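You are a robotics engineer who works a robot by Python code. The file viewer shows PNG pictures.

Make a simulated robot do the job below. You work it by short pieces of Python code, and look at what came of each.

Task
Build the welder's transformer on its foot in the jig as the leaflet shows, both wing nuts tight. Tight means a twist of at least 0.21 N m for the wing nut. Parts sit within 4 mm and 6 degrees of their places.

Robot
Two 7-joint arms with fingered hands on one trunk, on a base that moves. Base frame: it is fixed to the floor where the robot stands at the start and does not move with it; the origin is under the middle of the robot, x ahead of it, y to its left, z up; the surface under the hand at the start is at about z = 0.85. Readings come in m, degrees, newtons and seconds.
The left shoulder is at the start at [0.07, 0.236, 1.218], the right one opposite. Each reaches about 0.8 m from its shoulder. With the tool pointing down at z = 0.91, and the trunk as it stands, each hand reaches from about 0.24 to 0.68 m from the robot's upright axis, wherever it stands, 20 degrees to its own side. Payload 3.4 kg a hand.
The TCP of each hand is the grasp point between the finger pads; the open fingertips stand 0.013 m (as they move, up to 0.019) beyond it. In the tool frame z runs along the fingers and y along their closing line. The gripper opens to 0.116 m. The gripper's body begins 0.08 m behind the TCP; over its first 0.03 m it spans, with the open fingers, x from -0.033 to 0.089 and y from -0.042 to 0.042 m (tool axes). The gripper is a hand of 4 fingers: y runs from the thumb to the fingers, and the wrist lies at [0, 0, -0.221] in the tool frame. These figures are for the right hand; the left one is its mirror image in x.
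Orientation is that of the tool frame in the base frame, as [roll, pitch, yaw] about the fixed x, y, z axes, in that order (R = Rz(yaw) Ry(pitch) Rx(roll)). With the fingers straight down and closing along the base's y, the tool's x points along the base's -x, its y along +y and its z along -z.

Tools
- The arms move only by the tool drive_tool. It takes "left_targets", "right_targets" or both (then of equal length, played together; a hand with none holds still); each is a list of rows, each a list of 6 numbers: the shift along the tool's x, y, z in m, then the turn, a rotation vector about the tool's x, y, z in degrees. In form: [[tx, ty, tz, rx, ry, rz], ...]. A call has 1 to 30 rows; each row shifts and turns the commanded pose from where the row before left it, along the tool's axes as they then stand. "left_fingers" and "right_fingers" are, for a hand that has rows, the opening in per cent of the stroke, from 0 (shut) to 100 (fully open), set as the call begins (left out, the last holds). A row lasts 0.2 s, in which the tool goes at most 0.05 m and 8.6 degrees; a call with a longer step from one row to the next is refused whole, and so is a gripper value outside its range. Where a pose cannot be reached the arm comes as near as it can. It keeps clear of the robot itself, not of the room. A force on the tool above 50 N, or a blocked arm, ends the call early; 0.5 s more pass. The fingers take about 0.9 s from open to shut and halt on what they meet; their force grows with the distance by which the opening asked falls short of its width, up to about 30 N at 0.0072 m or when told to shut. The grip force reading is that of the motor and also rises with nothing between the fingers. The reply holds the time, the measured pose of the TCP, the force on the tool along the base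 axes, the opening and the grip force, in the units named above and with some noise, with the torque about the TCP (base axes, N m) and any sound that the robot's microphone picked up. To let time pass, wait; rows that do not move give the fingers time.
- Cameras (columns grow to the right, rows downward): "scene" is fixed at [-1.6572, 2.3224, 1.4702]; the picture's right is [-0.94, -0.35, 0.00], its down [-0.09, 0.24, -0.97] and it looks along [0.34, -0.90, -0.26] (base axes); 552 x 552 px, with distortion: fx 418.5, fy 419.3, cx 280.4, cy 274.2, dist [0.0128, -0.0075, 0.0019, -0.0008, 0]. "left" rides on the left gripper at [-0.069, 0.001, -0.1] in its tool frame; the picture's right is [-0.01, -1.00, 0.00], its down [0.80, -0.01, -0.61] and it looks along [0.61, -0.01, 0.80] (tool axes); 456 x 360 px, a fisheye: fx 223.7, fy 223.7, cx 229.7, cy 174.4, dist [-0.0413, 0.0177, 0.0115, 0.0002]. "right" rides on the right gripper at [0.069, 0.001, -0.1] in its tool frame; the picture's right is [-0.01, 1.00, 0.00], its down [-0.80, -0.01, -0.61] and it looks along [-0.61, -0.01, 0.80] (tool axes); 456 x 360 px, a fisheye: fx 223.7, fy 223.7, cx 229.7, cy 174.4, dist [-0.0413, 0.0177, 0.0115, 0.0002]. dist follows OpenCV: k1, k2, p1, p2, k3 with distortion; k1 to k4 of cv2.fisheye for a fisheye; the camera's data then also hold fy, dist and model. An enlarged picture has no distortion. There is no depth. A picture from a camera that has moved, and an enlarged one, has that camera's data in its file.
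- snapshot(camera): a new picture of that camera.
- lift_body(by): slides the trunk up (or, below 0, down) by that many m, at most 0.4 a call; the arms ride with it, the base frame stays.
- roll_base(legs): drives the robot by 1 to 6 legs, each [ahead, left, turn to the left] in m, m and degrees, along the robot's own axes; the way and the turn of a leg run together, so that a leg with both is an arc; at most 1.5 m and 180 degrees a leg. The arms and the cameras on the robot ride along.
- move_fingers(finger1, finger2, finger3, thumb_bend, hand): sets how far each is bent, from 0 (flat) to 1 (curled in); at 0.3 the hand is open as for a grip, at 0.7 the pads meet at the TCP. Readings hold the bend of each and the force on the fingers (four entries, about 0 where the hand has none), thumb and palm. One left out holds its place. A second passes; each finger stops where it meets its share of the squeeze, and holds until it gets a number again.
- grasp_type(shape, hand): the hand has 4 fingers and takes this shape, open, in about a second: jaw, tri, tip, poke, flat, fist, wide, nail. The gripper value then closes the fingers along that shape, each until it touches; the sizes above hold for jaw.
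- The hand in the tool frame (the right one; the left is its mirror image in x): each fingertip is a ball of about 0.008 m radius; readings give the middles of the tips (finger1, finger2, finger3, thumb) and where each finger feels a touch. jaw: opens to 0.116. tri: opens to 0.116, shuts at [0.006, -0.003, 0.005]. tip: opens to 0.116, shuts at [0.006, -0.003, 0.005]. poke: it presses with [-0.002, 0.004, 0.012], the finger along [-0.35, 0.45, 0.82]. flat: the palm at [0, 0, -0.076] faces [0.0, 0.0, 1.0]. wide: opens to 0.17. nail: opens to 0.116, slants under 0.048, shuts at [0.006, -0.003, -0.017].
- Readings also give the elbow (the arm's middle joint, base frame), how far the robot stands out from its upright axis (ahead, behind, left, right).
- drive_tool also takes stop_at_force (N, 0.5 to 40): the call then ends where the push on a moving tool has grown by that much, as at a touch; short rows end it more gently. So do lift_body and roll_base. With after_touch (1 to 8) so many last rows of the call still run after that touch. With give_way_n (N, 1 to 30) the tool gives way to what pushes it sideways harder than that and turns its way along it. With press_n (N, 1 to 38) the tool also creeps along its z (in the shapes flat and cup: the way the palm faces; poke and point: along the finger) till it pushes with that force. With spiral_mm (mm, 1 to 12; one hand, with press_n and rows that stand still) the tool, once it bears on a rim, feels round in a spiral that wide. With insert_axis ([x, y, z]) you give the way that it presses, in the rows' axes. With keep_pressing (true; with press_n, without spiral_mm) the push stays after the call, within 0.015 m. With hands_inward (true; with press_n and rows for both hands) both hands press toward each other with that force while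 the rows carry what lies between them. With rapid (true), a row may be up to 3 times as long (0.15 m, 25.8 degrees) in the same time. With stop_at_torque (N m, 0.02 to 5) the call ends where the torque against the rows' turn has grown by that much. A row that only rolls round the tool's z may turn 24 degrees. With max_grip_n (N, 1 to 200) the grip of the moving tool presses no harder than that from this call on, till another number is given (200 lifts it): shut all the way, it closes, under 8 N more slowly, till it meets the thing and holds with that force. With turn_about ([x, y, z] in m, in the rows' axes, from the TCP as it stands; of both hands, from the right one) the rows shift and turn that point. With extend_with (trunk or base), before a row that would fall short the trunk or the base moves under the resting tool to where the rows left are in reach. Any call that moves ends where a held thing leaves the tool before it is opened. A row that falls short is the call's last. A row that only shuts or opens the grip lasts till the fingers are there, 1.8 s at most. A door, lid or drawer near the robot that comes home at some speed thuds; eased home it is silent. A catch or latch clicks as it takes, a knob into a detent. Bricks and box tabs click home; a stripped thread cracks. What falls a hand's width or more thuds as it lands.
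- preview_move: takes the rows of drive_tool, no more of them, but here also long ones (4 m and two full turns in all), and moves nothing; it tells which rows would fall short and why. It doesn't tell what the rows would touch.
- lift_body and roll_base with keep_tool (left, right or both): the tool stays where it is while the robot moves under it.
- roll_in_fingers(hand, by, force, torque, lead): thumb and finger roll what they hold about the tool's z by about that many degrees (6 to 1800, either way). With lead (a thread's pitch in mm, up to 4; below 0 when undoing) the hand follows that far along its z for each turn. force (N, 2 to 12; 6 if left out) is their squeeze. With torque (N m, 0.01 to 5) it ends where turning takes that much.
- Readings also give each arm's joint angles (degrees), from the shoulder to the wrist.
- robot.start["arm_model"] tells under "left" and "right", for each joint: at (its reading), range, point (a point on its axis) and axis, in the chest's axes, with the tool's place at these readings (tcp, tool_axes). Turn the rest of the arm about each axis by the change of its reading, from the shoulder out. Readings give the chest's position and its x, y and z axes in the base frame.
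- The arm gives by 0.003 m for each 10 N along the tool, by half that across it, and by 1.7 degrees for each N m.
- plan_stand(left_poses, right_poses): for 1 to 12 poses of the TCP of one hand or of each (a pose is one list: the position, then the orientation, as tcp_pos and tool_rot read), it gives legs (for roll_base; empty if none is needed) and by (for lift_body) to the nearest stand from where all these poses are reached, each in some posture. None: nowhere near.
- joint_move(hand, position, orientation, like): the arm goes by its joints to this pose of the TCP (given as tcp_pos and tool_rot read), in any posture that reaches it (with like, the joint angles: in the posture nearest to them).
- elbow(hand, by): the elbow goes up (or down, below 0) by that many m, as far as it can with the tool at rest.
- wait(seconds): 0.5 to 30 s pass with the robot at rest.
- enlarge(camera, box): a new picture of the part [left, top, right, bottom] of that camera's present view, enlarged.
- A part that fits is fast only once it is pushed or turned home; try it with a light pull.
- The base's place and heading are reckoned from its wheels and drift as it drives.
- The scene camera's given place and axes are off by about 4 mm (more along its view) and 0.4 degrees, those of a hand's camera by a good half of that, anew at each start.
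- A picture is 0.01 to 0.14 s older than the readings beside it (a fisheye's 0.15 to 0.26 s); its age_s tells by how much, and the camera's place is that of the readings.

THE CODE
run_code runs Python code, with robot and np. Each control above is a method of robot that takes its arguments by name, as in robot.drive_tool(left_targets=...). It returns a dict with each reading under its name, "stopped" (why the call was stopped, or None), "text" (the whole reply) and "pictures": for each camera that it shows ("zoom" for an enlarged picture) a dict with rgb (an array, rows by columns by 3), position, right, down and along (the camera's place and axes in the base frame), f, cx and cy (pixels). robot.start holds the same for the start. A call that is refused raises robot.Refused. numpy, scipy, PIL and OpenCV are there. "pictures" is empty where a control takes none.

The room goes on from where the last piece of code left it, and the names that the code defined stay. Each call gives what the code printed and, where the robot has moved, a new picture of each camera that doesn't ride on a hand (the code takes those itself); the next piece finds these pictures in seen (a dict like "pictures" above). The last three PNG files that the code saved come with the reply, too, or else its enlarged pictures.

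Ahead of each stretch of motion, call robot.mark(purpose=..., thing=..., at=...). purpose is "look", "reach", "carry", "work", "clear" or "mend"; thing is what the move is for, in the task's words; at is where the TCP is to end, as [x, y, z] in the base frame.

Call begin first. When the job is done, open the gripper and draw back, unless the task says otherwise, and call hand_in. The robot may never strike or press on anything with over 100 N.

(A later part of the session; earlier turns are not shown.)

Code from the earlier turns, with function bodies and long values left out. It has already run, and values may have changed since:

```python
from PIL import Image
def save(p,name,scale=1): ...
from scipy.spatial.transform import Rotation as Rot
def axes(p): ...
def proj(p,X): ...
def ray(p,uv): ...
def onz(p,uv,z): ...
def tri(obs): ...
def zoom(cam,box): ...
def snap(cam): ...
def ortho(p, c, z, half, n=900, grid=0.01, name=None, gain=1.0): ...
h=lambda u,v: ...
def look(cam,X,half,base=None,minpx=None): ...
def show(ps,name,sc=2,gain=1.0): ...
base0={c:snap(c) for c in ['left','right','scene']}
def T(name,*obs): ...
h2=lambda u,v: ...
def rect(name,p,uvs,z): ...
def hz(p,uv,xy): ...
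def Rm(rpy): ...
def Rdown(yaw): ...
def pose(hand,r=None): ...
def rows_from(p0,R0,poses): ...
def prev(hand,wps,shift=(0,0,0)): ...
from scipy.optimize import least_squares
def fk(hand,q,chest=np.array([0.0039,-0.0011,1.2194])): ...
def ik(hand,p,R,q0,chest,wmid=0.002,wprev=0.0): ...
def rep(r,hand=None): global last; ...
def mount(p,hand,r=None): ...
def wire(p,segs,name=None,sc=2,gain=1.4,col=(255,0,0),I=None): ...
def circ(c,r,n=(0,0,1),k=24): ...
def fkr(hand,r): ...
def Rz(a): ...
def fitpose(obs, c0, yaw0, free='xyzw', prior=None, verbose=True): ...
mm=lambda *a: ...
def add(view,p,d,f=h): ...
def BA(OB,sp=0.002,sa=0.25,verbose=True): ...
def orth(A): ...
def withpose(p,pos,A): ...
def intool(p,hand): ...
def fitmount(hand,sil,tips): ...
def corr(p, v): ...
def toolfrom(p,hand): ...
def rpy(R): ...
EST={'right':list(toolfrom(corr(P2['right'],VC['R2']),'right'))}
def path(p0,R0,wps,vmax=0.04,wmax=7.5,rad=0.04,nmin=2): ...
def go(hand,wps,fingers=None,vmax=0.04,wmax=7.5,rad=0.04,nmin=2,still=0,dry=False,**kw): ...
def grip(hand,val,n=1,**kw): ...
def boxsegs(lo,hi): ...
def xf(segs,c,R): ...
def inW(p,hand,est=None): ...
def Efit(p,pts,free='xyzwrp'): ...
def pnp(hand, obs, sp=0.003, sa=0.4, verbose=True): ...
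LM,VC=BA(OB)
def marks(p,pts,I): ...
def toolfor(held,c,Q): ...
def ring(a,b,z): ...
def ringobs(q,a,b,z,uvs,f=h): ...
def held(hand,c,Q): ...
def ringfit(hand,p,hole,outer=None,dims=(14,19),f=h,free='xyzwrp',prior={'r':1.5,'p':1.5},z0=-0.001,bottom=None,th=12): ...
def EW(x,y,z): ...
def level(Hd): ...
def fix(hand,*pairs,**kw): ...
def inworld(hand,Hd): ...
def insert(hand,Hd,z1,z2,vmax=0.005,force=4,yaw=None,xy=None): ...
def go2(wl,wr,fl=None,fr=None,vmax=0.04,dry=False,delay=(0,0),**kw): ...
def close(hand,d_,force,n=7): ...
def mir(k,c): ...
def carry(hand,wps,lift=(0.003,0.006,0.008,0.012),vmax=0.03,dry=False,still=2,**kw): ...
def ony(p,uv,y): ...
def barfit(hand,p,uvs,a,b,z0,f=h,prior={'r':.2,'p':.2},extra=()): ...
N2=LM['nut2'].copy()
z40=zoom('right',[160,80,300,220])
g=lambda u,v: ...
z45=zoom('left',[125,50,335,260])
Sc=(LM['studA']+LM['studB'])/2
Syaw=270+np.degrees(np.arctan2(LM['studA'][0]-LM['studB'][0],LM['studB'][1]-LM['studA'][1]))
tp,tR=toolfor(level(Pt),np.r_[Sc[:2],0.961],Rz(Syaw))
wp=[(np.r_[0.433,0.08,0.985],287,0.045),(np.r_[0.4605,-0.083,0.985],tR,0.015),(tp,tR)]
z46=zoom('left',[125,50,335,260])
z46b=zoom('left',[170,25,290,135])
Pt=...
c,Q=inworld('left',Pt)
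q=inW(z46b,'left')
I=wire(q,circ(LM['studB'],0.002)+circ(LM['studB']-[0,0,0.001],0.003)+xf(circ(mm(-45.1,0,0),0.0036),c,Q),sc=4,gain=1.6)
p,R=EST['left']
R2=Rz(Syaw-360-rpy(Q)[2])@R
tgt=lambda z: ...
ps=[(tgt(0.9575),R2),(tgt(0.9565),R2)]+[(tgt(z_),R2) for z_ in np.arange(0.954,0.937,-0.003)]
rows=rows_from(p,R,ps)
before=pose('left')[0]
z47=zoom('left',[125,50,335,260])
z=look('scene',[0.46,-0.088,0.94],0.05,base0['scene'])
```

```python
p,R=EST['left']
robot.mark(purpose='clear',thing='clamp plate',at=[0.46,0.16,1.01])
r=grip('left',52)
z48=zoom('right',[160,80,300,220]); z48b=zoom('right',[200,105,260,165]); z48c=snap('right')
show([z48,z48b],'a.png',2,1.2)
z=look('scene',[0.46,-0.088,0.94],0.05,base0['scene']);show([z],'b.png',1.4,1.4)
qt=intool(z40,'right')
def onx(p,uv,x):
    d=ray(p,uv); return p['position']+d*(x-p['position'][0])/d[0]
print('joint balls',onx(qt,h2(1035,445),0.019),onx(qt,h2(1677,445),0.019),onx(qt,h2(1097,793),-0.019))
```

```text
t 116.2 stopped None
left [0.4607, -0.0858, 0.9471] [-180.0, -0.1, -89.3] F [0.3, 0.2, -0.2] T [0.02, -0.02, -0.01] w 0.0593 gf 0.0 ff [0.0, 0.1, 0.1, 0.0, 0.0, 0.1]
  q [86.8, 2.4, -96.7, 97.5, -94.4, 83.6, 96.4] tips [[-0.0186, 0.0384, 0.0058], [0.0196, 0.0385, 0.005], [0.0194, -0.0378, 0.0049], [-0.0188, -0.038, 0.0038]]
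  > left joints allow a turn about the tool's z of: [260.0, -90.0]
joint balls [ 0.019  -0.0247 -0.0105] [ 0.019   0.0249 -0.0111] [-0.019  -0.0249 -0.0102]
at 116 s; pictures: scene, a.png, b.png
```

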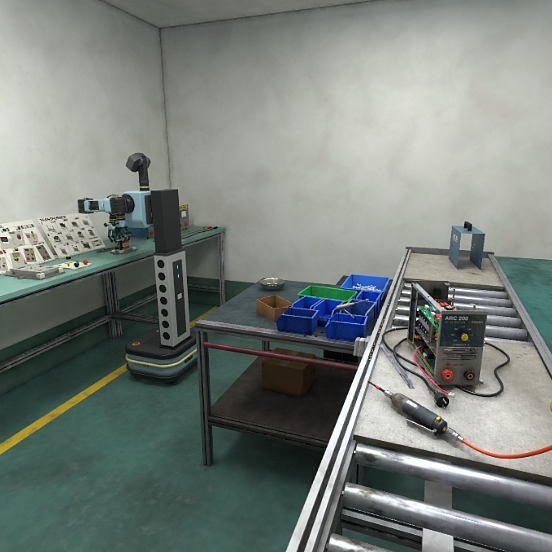

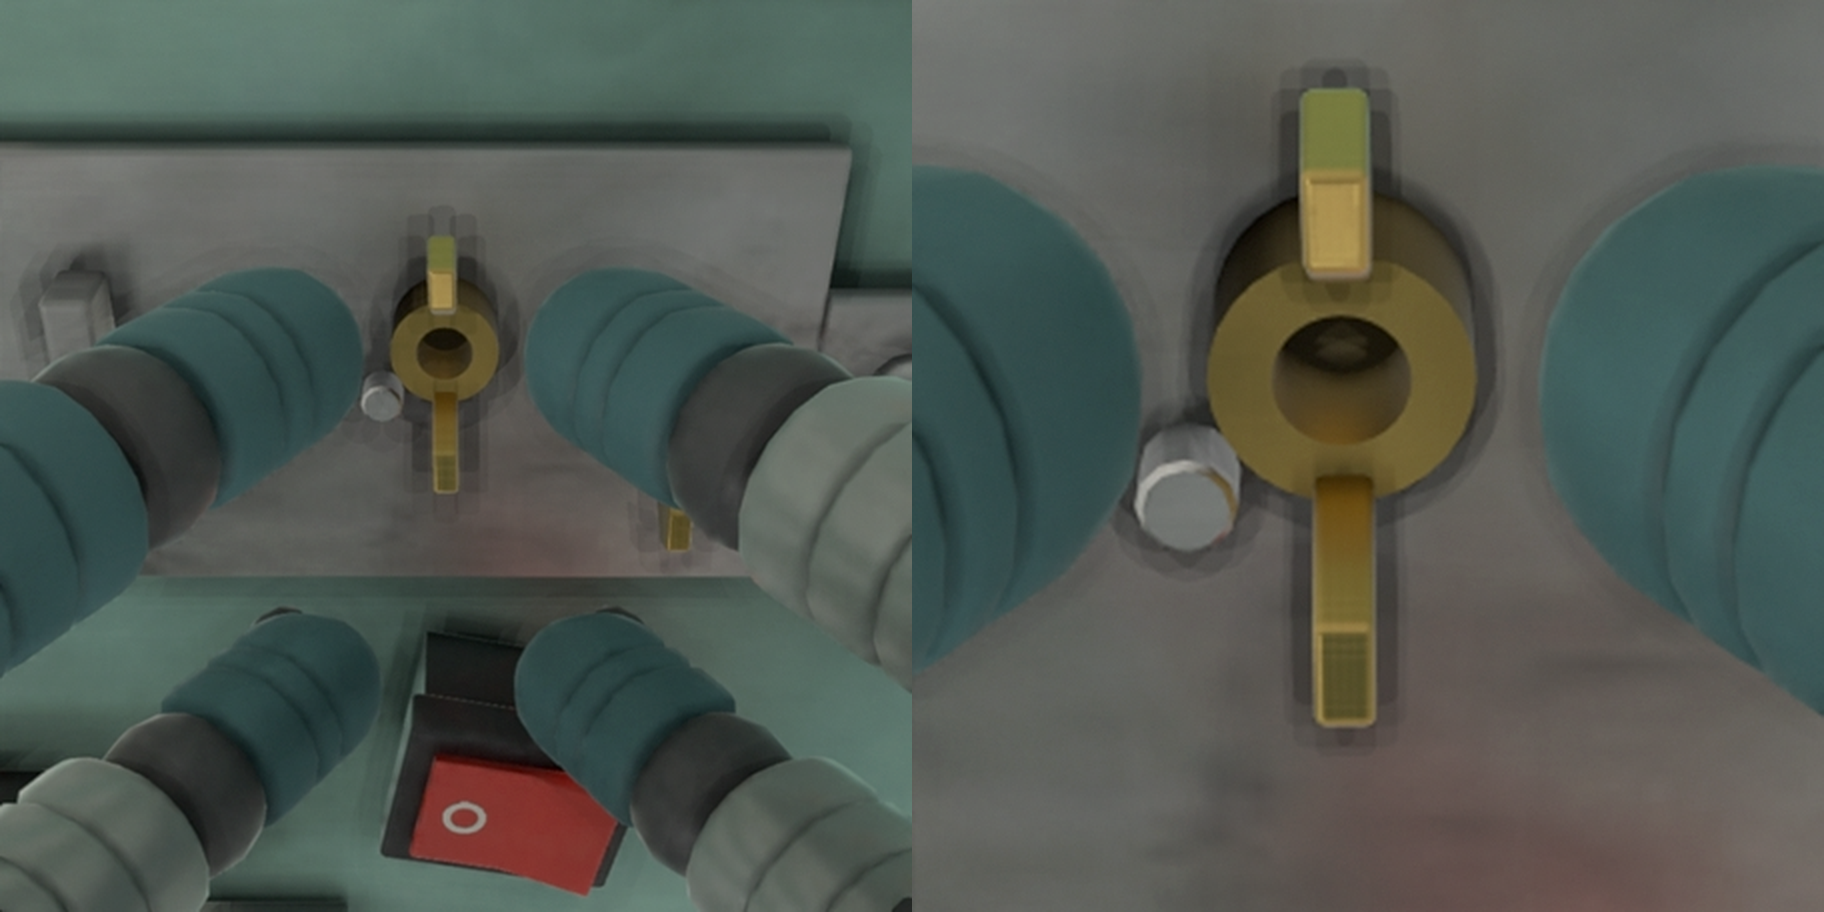

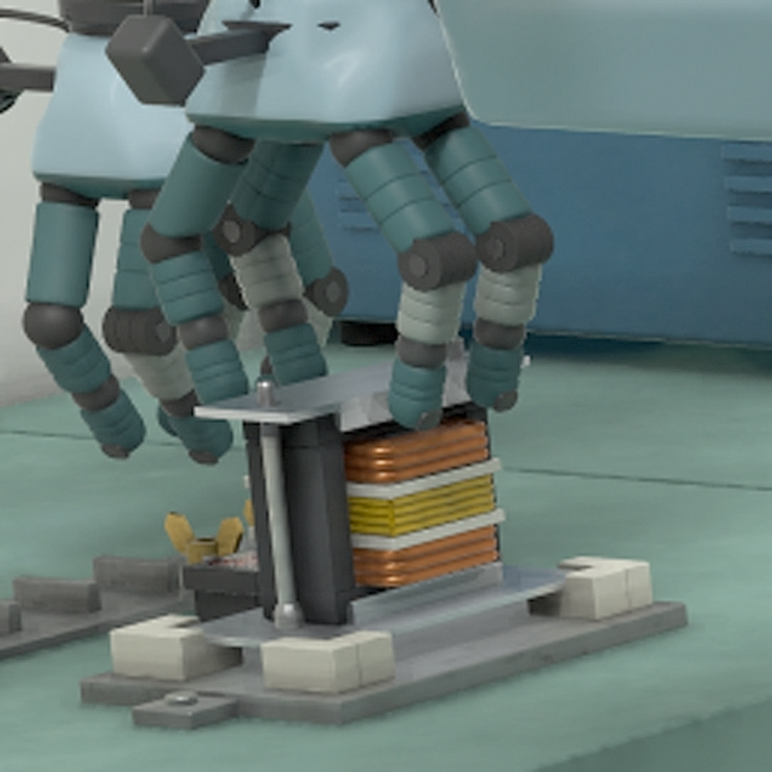

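```python
LM['sw']=np.array([0.5776,-0.1862,0.8736]); EST['right']=[np.r_[N2[:2],0.905],Rdown(360.5)]
T48=fix('right',(z48,{'rk+-':(852,150),'sw':(413,697)},h),(z48b,{'nut2':(1342,380),'pin':(1188,512)},h2),sa=0.2)
q=inW(z48,'right'); print('rack edges',onz(q,h(400,149),0.851),onz(q,h(400,576),0.851))
def nutfit(p,d,f,z0,free='xyzw',prior=None,hand='right'):
    M={'hub':(0,0,0),'L':(0,6.5,0),'R':(0,-6.5,0),'nw':(15.7,0,4.5),'nt':(13.8,0,9.2),'ni':(9,0,8.4),'ft':(-13.8,0,9.2),'fi':(-9,0,8.4),'fh':(-5.3,0,0)}
    t,R=EST[hand]; q=inW(p,hand)
    c,Q=fitpose([(q,mm(*M[k]),f(*u)) for k,u in d.items()],t+R@[0,0,z0],rpy(R)[2],free,prior=prior); return held(hand,c,Q)
dn={'hub':(1342,380),'L':(1209,380),'R':(1476,380),'nw':(1335,88),'nt':(1336,175),'ni':(1338,274),'ft':(1345,725),'fi':(1345,627),'fh':(1344,477)}
Nt=nutfit(z48b,dn,h2,0.045); inworld('right',Nt)
q=inW(z48b,'right')
for k in ('nw','nt','ni','ft','fi'):
    print(k,((onz(q,h2(*dn[k]),N2[2]+{'nw':.0045,'nt':.0092,'ni':.0084,'ft':.0092,'fi':.0084}[k])-N2)*1000).round(1))
print('hub dia',np.linalg.norm(onz(q,h2(1209,380),N2[2])-onz(q,h2(1476,380),N2[2])),'bore',np.linalg.norm(onz(q,h2(1273,380),N2[2])-onz(q,h2(1412,380),N2[2])),'wing',np.linalg.norm(onz(q,h2(1301,175),N2[2]+.009)-onz(q,h2(1371,175),N2[2]+.009)))
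print('bore bottom far edge',onx(q,h2(1342,377),N2[0]-0.0034))
```

```text
pnp corr [ 1.35 -0.1   2.47  0.19  0.15  0.39] res [0.49 2.93 0.17 0.34]
 tool [ 0.6267 -0.1904  0.9075] [-179.81    0.15    0.89]
rack edges [ 0.6469 -0.1846  0.851 ] [ 0.5853 -0.1836  0.851 ]
pose [ 0.6274 -0.1901  0.8645] yaw 1.20 tilt 0.00 0.00 res mm [0.15 0.15 0.23 0.21 0.08 0.01 0.03 0.16 0.01]
 in tool [ 0.0009 -0.0001  0.043 ] [-0.19  0.15 -0.31]
 part in W [ 0.6274 -0.1901  0.8645] [0.  0.  1.2]
nw [16.5  0.5  4.5]
nt [14.3  0.4  9.2]
ni [9.3 0.3 8.4]
ft [-14.2  -0.1   9.2]
fi [-9.1 -0.1  8.4]
hub dia 0.013136322949469651 bore 0.006838759842494855 wing 0.003101137024369932
bore bottom far edge [ 0.6219 -0.1901  0.8531]
at 116 s; pictures: none, as the robot has not moved
```

```python
R=Rdown(360.7); EST['right']=[N2-R@Nt[0],R]
p,R=EST['left']; EST['left'][1]=Rdown(270.7)
wl=[(np.r_[p[:2],1.0],270.7,0.03),(np.array([0.461,0.16,1.01]),270.5)]
gN=N2+[0,0,0.0092]
wr={'ps':path(*EST['right'],[(gN,361.0)],0.009)}
robot.mark(purpose='reach',thing='first wing nut',at=[float(v) for v in gN])
r=go2(wl,wr,fr=8,delay=(0,1))
z49=zoom('right',[190,115,270,195]); show([z49],'a.png',2,1.3)
z=look('scene',N2+[0,0,0.01],0.035,base0['scene']);z2=look('scene',[0.46,-0.088,0.92],0.05,base0['scene']);show([z,z2],'b.png',1.5,1.4)
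zl=look('left',[0.4608,-0.088,0.93],0.07); show([zl],'c.png',2,1.2)
```

```text
t 119.5 stopped None
left [0.4602, 0.1602, 1.009] [179.9, -0.1, -89.3] F [0.5, -0.5, 0.2] T [-0.02, -0.01, 0.04] w 0.0593 gf 0.0 ff [0.0, 0.0, 0.1, 0.0, 0.0, 0.1]
  q [91.4, 56.9, -89.8, 133.3, -88.6, 90.4, 77.1] tips [[-0.0186, 0.0384, 0.0058], [0.0196, 0.0385, 0.005], [0.0194, -0.0378, 0.0049], [-0.0188, -0.038, 0.0038]]
right [0.6255, -0.1897, 0.8731] [-179.9, -0.3, 0.6] F [-0.2, -0.2, 0.5] T [-0.01, -0.03, 0.0] w 0.0085 gf 0.1 ff [0.1, 0.0, 0.0, 0.1, 0.0, 0.0]
  q [72.7, 40.2, -88.7, 87.0, -103.2, 79.2, -42.8] tips [[0.0189, 0.0123, 0.004], [-0.0187, 0.0122, 0.0045], [-0.0188, -0.0138, 0.005], [0.019, -0.0122, 0.0053]]
  > left joints allow a turn about the tool's z of: [250.0, -90.0]
  > right joints allow a turn about the tool's z of: [220.0, -130.0]
at 120 s; pictures: scene, a.png, b.png, c.png
```

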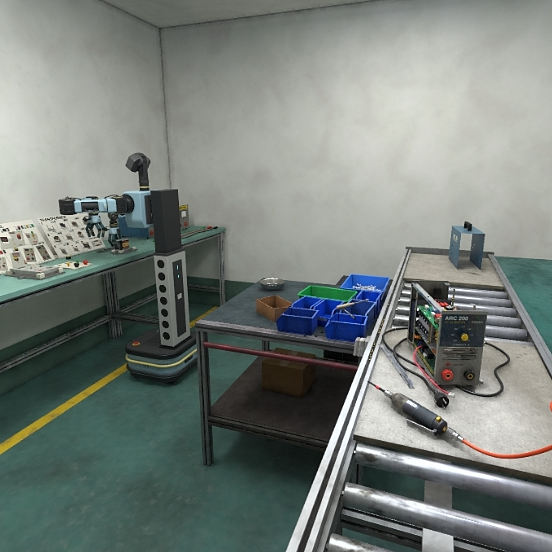

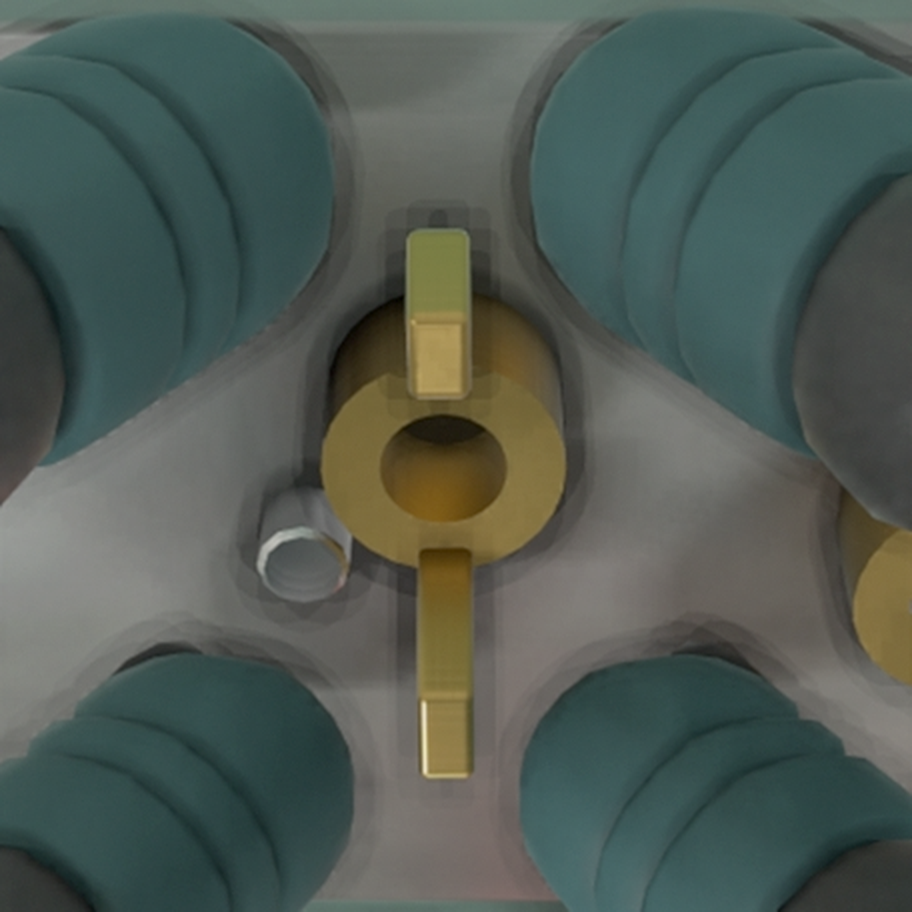

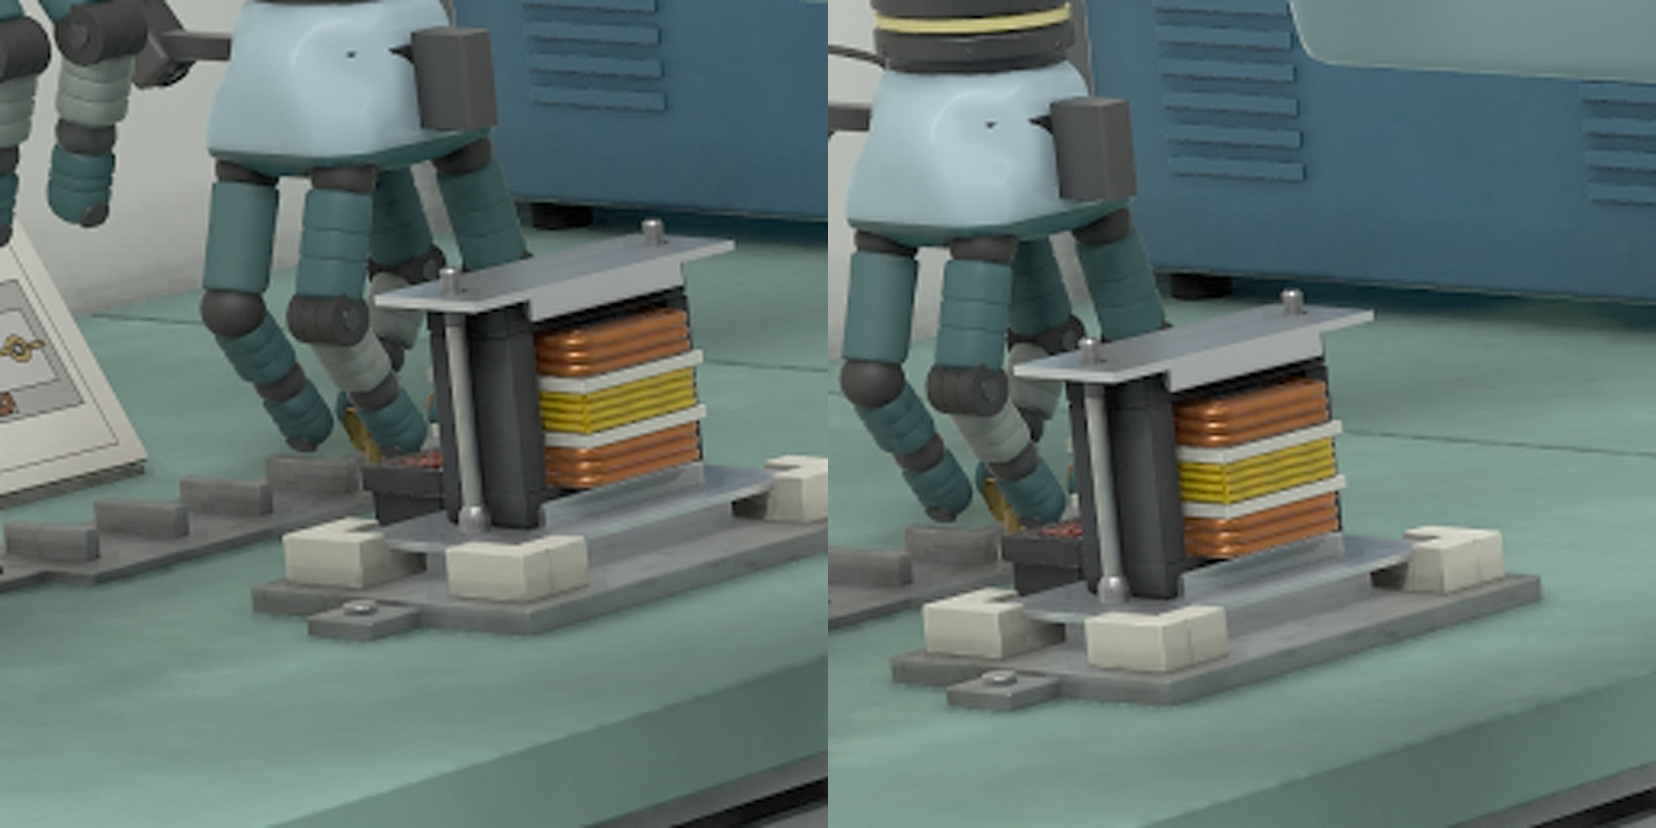

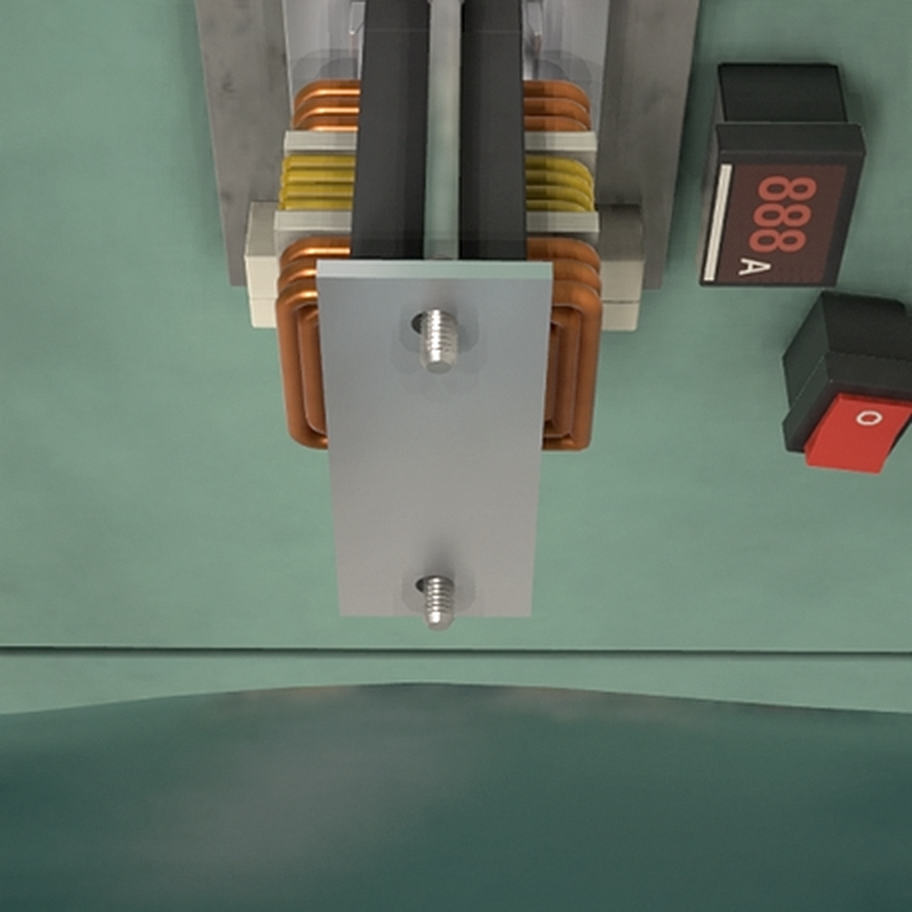

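```python
dn={'hub':(444,468),'L':(322,468),'R':(566,468),'nw':(438,229),'nt':(438,319),'ni':(440,398),'ft':(447,777),'fi':(446,698),'fh':(445,548)}
Nt=nutfit(z49,dn,h,0.009)
qt=intool(z49,'right')
# mid points between opposing fingertips seen in the picture
print(onz(qt,h(333,180),0.0045),onz(qt,h(531,175),0.0045),onz(qt,h(354,800),0.0045),onz(qt,h(520,797),0.0045))
print('pin',onz(qt,h(302,567),Nt[0][2]+0.0034)-Nt[0], 'rack near edge',onz(qt,h(440,25),Nt[0][2]+0.0094)-Nt[0],'far',onz(qt,h(440,899),Nt[0][2]+0.0094)-Nt[0])
```

```text
pose [ 0.6253 -0.1907  0.8596] yaw 1.39 tilt 0.00 0.00 res mm [0.16 0.14 0.24 0.25 0.03 0.08 0.12 0.02 0.02]
 in tool [-0.      0.0004  0.01  ] [ 0.    0.   -0.39]
[ 0.019  -0.0045  0.0045] [0.0192 0.0046 0.0045] [-0.0184 -0.0047  0.0045] [-0.0182  0.0045  0.0045]
pin [-0.0088 -0.008   0.0034] rack near edge [ 0.0203 -0.      0.0094] far [-0.0394 -0.0006  0.0094]
at 120 s; pictures: none, as the robot has not moved
```

```python
r=close('right',[-0.0002,0.0003,0.0008],12,n=6)
z50=zoom('right',[190,115,270,195]); show([z50],'a.png',2,1.3)
```

```text
t 122.0 stopped None
right [0.6252, -0.1898, 0.8719] [-179.9, -0.3, 0.6] F [1.0, -0.8, 2.2] T [0.0, -0.02, -0.01] w 0.0002 gf 12.1 ff [0.0, 12.0, 11.7, 0.1, 0.1, 0.0]
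  q [72.6, 40.2, -88.7, 87.0, -103.2, 79.1, -42.8] tips [[0.0191, 0.0041, 0.0034], [-0.0192, 0.0076, 0.0041], [-0.0193, -0.0061, 0.0043], [0.0188, -0.0037, 0.0028]]
  > right joints allow a turn about the tool's z of: [220.0, -130.0]
 touch [None, [-0.0166, 0.0025, 0.0054], [-0.0158, -0.0009, 0.0047], None]
at 122 s; pictures: scene, a.png
```

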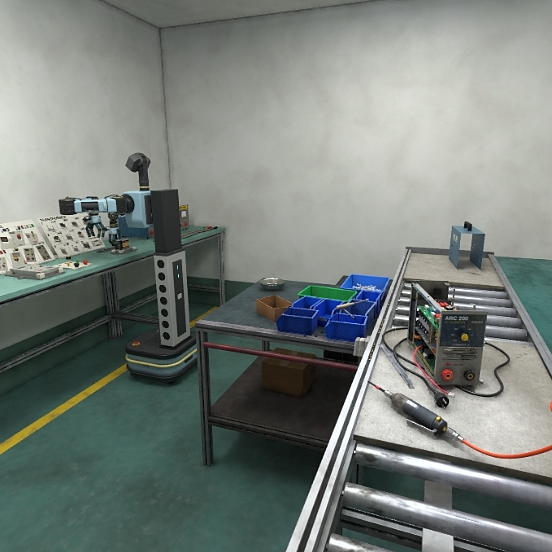

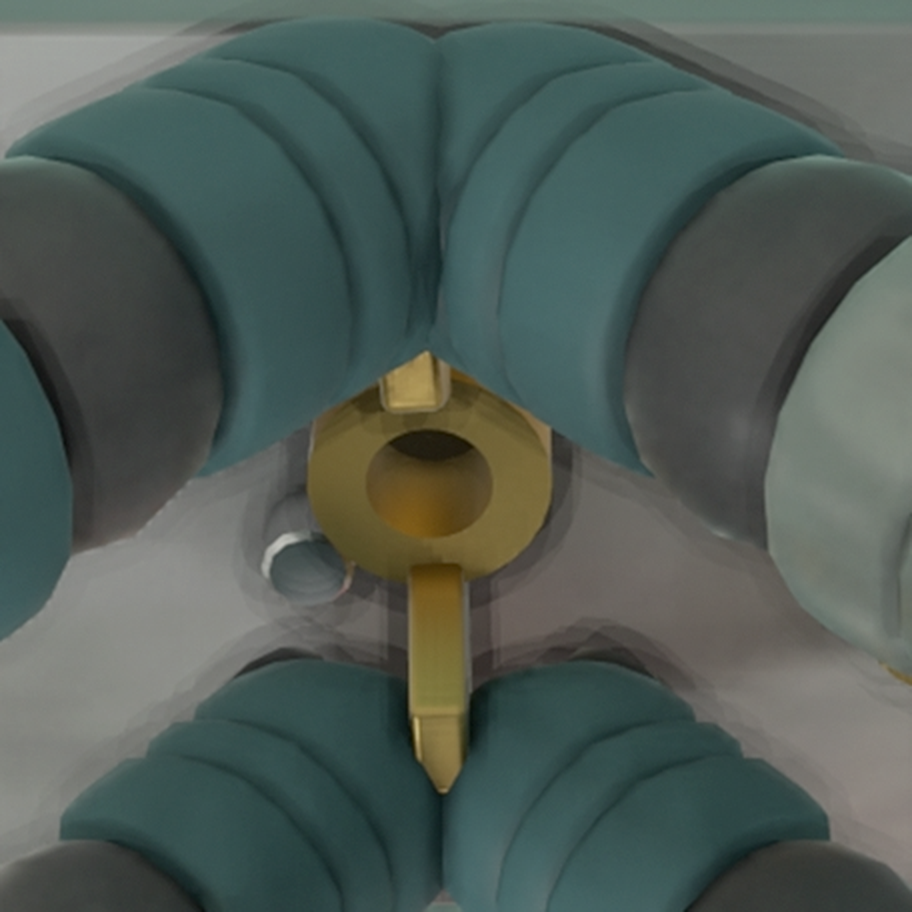

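```python
robot.mark(purpose='mend',thing='first wing nut',at=[0.6253,-0.1903,0.8685])
p,R=EST['right']; d_=np.array([-0.0016,0,0.003])
r=rep(robot.drive_tool(right_targets=[[0]*6,[0]*6,list(d_)+[0,0,0],[0]*6,[0]*6],right_fingers=7),'right'); EST['right'][0]=p+R@d_
z51=zoom('right',[190,115,270,195]); show([z51],'a.png',2,1.3)
```

```text
t 123.8 stopped None
right [0.6241, -0.1894, 0.8694] [-179.9, -0.3, 0.6] F [-0.5, -0.1, -0.3] T [0.0, 0.01, 0.01] w 0.0083 gf 0.1 ff [0.1, 0.1, 0.0, 0.0, 0.0, 0.0]
  q [72.2, 40.3, -88.9, 87.2, -103.5, 78.7, -42.6] tips [[0.0197, 0.0119, 0.0049], [-0.0191, 0.0121, 0.0051], [-0.0184, -0.0116, 0.0046], [0.0194, -0.0113, 0.0049]]
  > right joints allow a turn about the tool's z of: [220.0, -130.0]
at 124 s; pictures: scene, a.png
```

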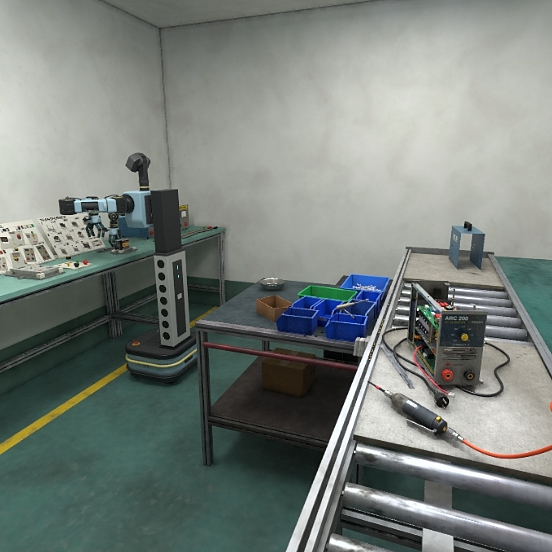

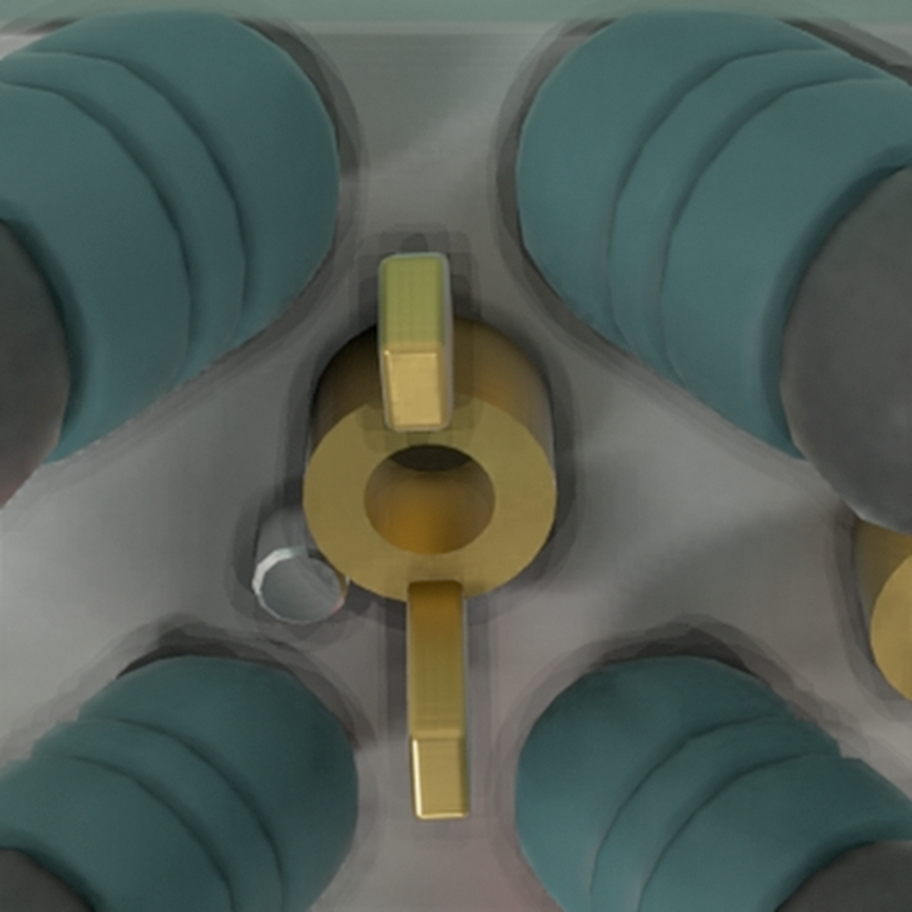

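```python
NS=1.022
def nutfit(p,d,f,z0,free='xyzw',prior=None,hand='right',yaw=0):
    M={'hub':(0,0,0),'L':(0,6.5,0),'R':(0,-6.5,0),'nw':(15.8,0,4.4),'nt':(13.8,0,9.0),'ni':(9,0,8.2),'ft':(-13.8,0,9.0),'fi':(-9,0,8.2),'fh':(-5.3,0,0)}
    t,R=EST[hand]; q=inW(p,hand)
    c,Q=fitpose([(q,NS*mm(*M[k]),f(*u)) for k,u in d.items()],t+R@[0,0,z0],rpy(R)[2]+yaw,free,prior=prior); return held(hand,c,Q)
nutfit(z49,dn,h,0.009)
d2={'hub':(430,499),'L':(304,499),'R':(556,499),'nw':(413,254),'nt':(414,348),'ni':(418,429),'ft':(441,818),'fi':(439,736),'fh':(435,581)}
Nt=nutfit(z51,d2,h,0.009)
```

```text
pose [ 0.6219 -0.191   0.8535] yaw 1.39 tilt 0.00 0.00 res mm [0.1  0.12 0.19 0.18 0.05 0.05 0.06 0.04 0.09]
 in tool [-0.0016  0.0004  0.0124] [ 0.    0.   -0.39]
pose [ 0.6231 -0.1903  0.8582] yaw 2.94 tilt 0.00 0.00 res mm [0.11 0.15 0.35 0.19 0.04 0.11 0.05 0.1  0.07]
 in tool [-0.0005 -0.0003  0.0077] [ 0.    0.   -1.94]
at 124 s; pictures: none, as the robot has not moved
```

```python
r=close('right',[-0.0005,0,-0.0003],12,n=6)
z52=zoom('right',[190,115,270,195]); show([z52],'a.png',2,1.3)
```

```text
t 125.9 stopped None
right [0.6242, -0.1895, 0.8693] [-179.9, -0.3, 0.6] F [0.0, 0.5, -0.3] T [0.01, 0.06, 0.03] w 0.0001 gf 11.8 ff [0.0, 0.0, 0.1, 0.2, 0.1, 0.0]
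  q [72.2, 40.3, -88.9, 87.2, -103.5, 78.8, -42.7] tips [[0.019, 0.0035, 0.0037], [-0.0188, 0.0016, 0.0025], [-0.0191, -0.0051, 0.0033], [0.0189, -0.0036, 0.003]]
  > right joints allow a turn about the tool's z of: [220.0, -130.0]
 touch None
at 126 s; pictures: scene, a.png
```

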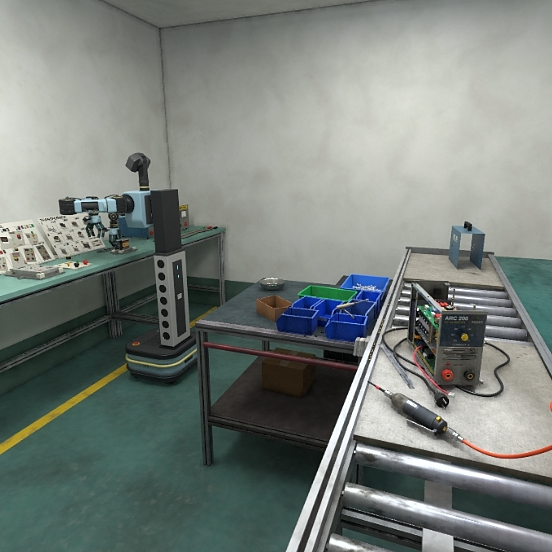

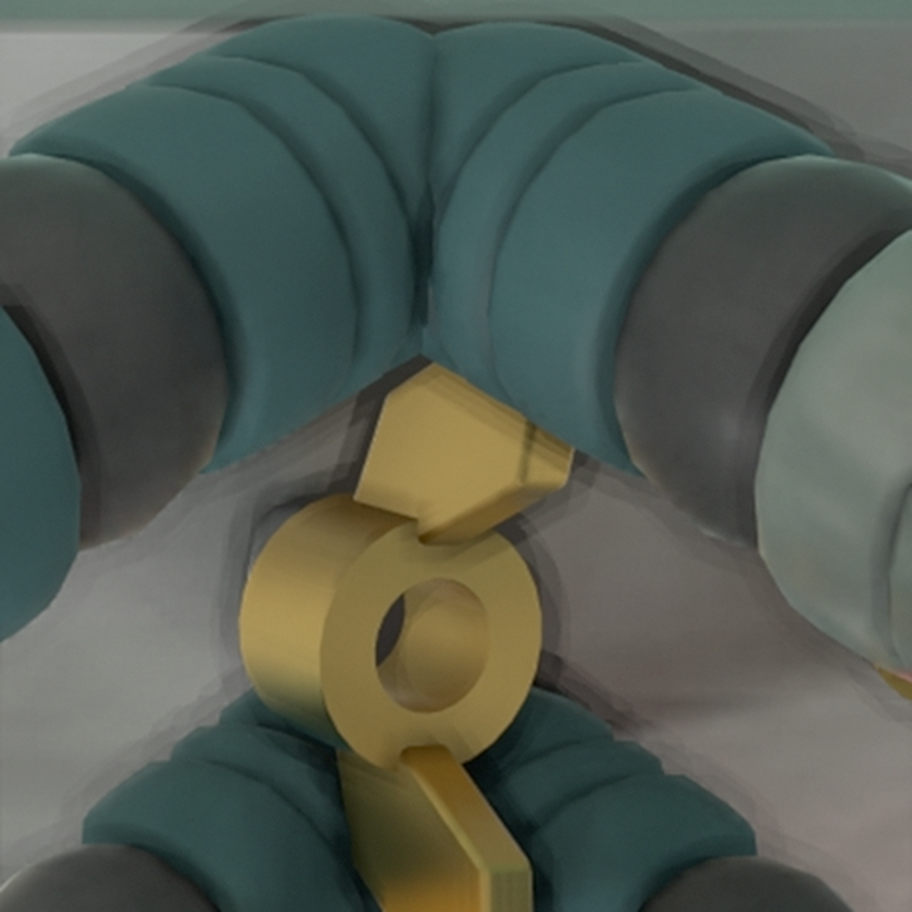

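```python
z53=zoom('right',[180,135,280,235]); z53b=zoom('right',[130,90,330,280])
show([z53,z53b],'a.png',2,1.3)
z=look('scene',N2+[0,0,0.015],0.03,base0['scene']); z53s=z
zl=look('left',N2+[0,0,0.015],0.035); z53l=zl
show([z],'b.png',1.8,1.4); show([zl],'c.png',2,1.3)
```

```text
at 126 s; pictures: a.png, b.png, c.png
```

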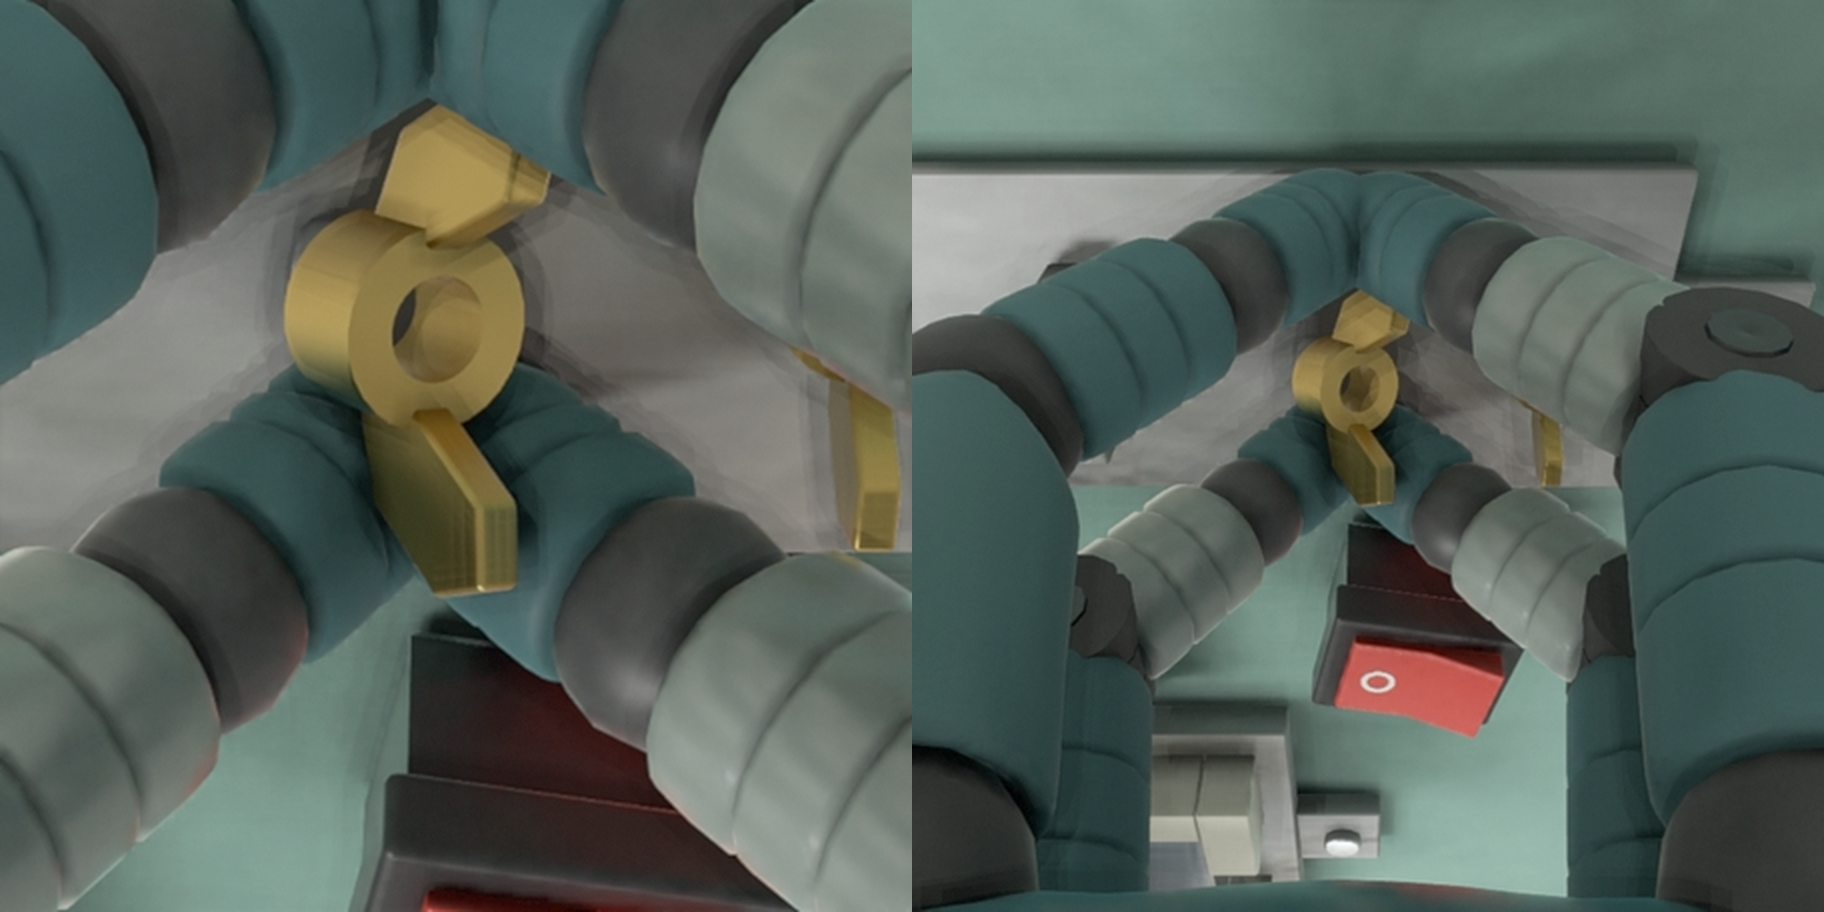

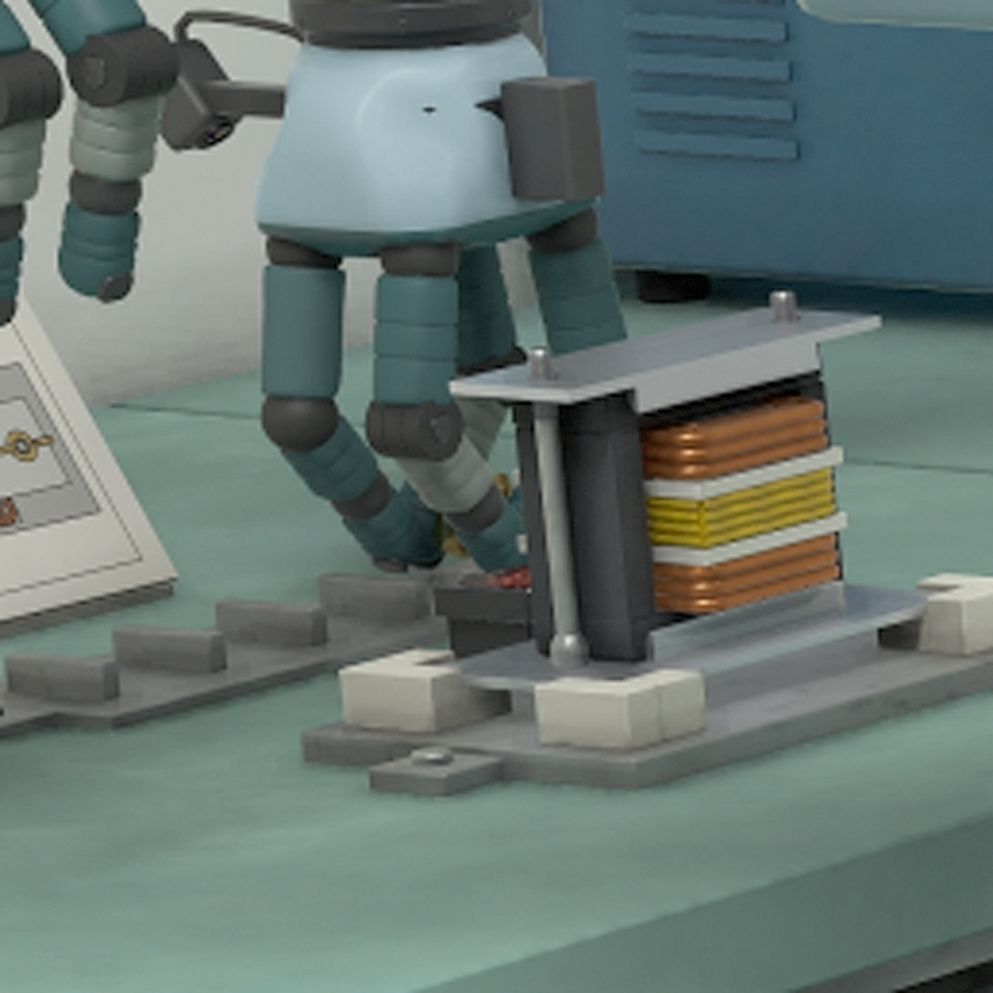

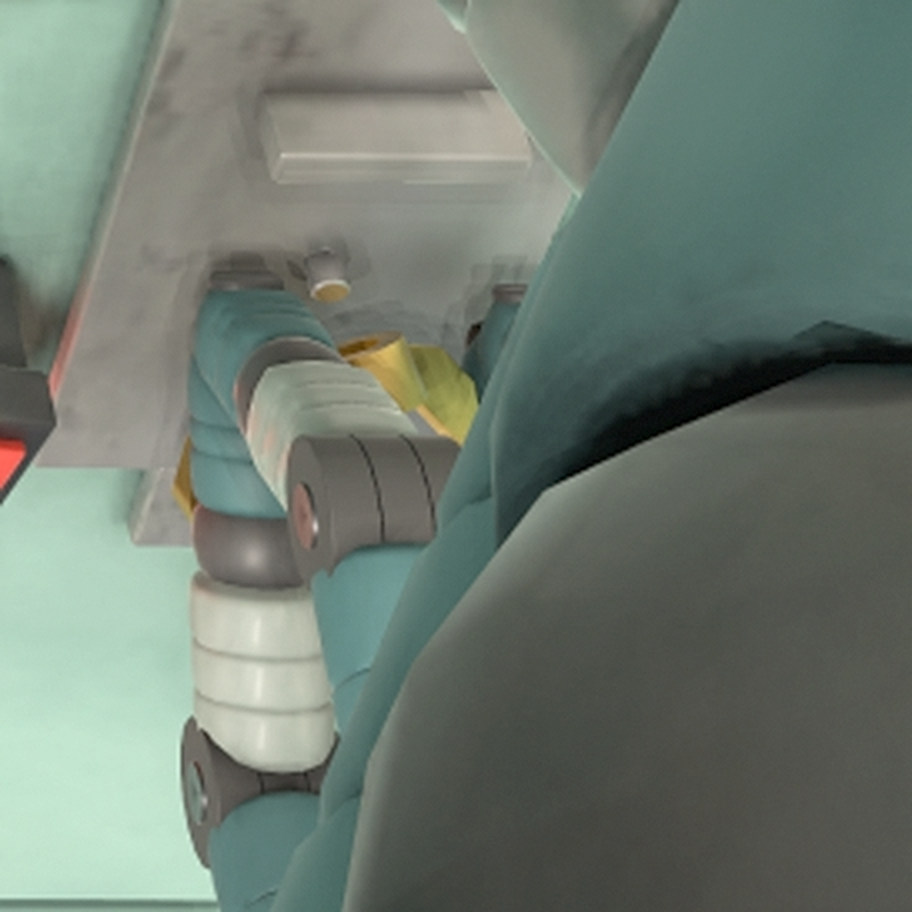

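```python
qt=intool(z53,'right')
def nut6(q,ob,c0,R0):
    def PR(x): return c0+x[:3]/1000,Rot.from_rotvec(np.radians(x[3:])).as_matrix()@R0
    def f(x):
        c,R=PR(x); return np.concatenate([1000*np.cross(c+R@(NS*mm(*m))-q['position'],ray(q,uv)) for m,uv in ob])
    s=least_squares(f,np.zeros(6),loss='soft_l1',f_scale=.3); print('res',np.linalg.norm(s.fun.reshape(-1,3),axis=1).round(2)); return PR(s.x)
ob=[((0,0,0),h(437,329)),((-9,1.5,8.2),h(478,505)),((-9,-1.5,8.2),h(516,503)),((-13.8,1.5,9),h(477,593)),((-13.8,-1.5,9),h(516,588)),((-15.8,1.5,4.4),h(433,596)),((-5.3,1.5,0),h(413,418)),((-5.3,-1.5,0),h(448,408)),((5.3,1.5,0),h(428,236)),((9,1.5,8.2),h(508,200)),((13.8,1.5,9),h(513,152)),((9,-1.5,8.2),h(545,202)),((12,1.5,-3.2),h(400,130)),((7.9,1.5,-4.8),h(377,212))]
cN,RN=nut6(qt,ob,np.array([-0.003,0,0.0]),Rot.from_rotvec(np.radians([30,0,0])).as_matrix()@np.diag([1,-1,-1]))
print(cN,'axis up',RN[:,2],'wing dir',RN[:,0],'tilt',np.degrees(np.arccos(-RN[2,2])))
prof=[(5.3,0),(9,8.2),(13.8,9),(15.8,4.4),(12,-3.2),(7.9,-4.8),(6.4,-4.8)]
Nsegs=circ(mm(0,0,0),0.00664)+circ(mm(0,0,0),0.0034)+circ(mm(0,0,-8.5),0.00664)
for sx in (1,-1):
    for y in (1.5,-1.5):
        P=[NS*mm(sx*a,y,b) for a,b in prof]; Nsegs+=list(zip(P[:-1],P[1:]))
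wire(qt,xf(Nsegs,cN,RN),'a.png',gain=1.2)
for m in [(0,0,-8.5),(15.8,0,4.4),(13.8,0,9),(12,0,-3.2),(-15.8,0,4.4),(-12,0,-3.2),(-7.9,0,-4.8)]: print(m,((cN+RN@mm(*m))*1000).round(1))
ring_=np.array([cN+RN@mm(6.6*np.cos(t),6.6*np.sin(t),-8.5) for t in np.linspace(0,2*np.pi,72)]); print('lowest',ring_[ring_[:,2].argmax()]*1000)
```

```text
res [0.14 0.18 0.14 0.21 0.3  0.13 0.37 0.25 0.74 0.42 1.75 0.14 0.1  1.32]
[-0.0042 -0.0003 -0.0004] axis up [ 0.3276  0.5461 -0.771 ] wing dir [0.8942 0.0844 0.4397] tilt 39.55339346158013
(0, 0, -8.5) [-7.  -5.   6.2]
(15.8, 0, 4.4) [11.4  3.4  3.2]
(13.8, 0, 9) [11.1  5.8 -1.3]
(12, 0, -3.2) [ 5.5 -1.   7.3]
(-15.8, 0, 4.4) [-16.9   0.8 -10.7]
(-12, 0, -3.2) [-16.   -3.1  -3.2]
(-7.9, 0, -4.8) [-12.8  -3.6  -0.2]
lowest [-4.2921 -0.6324 10.3598]
at 126 s; pictures: a.png
```

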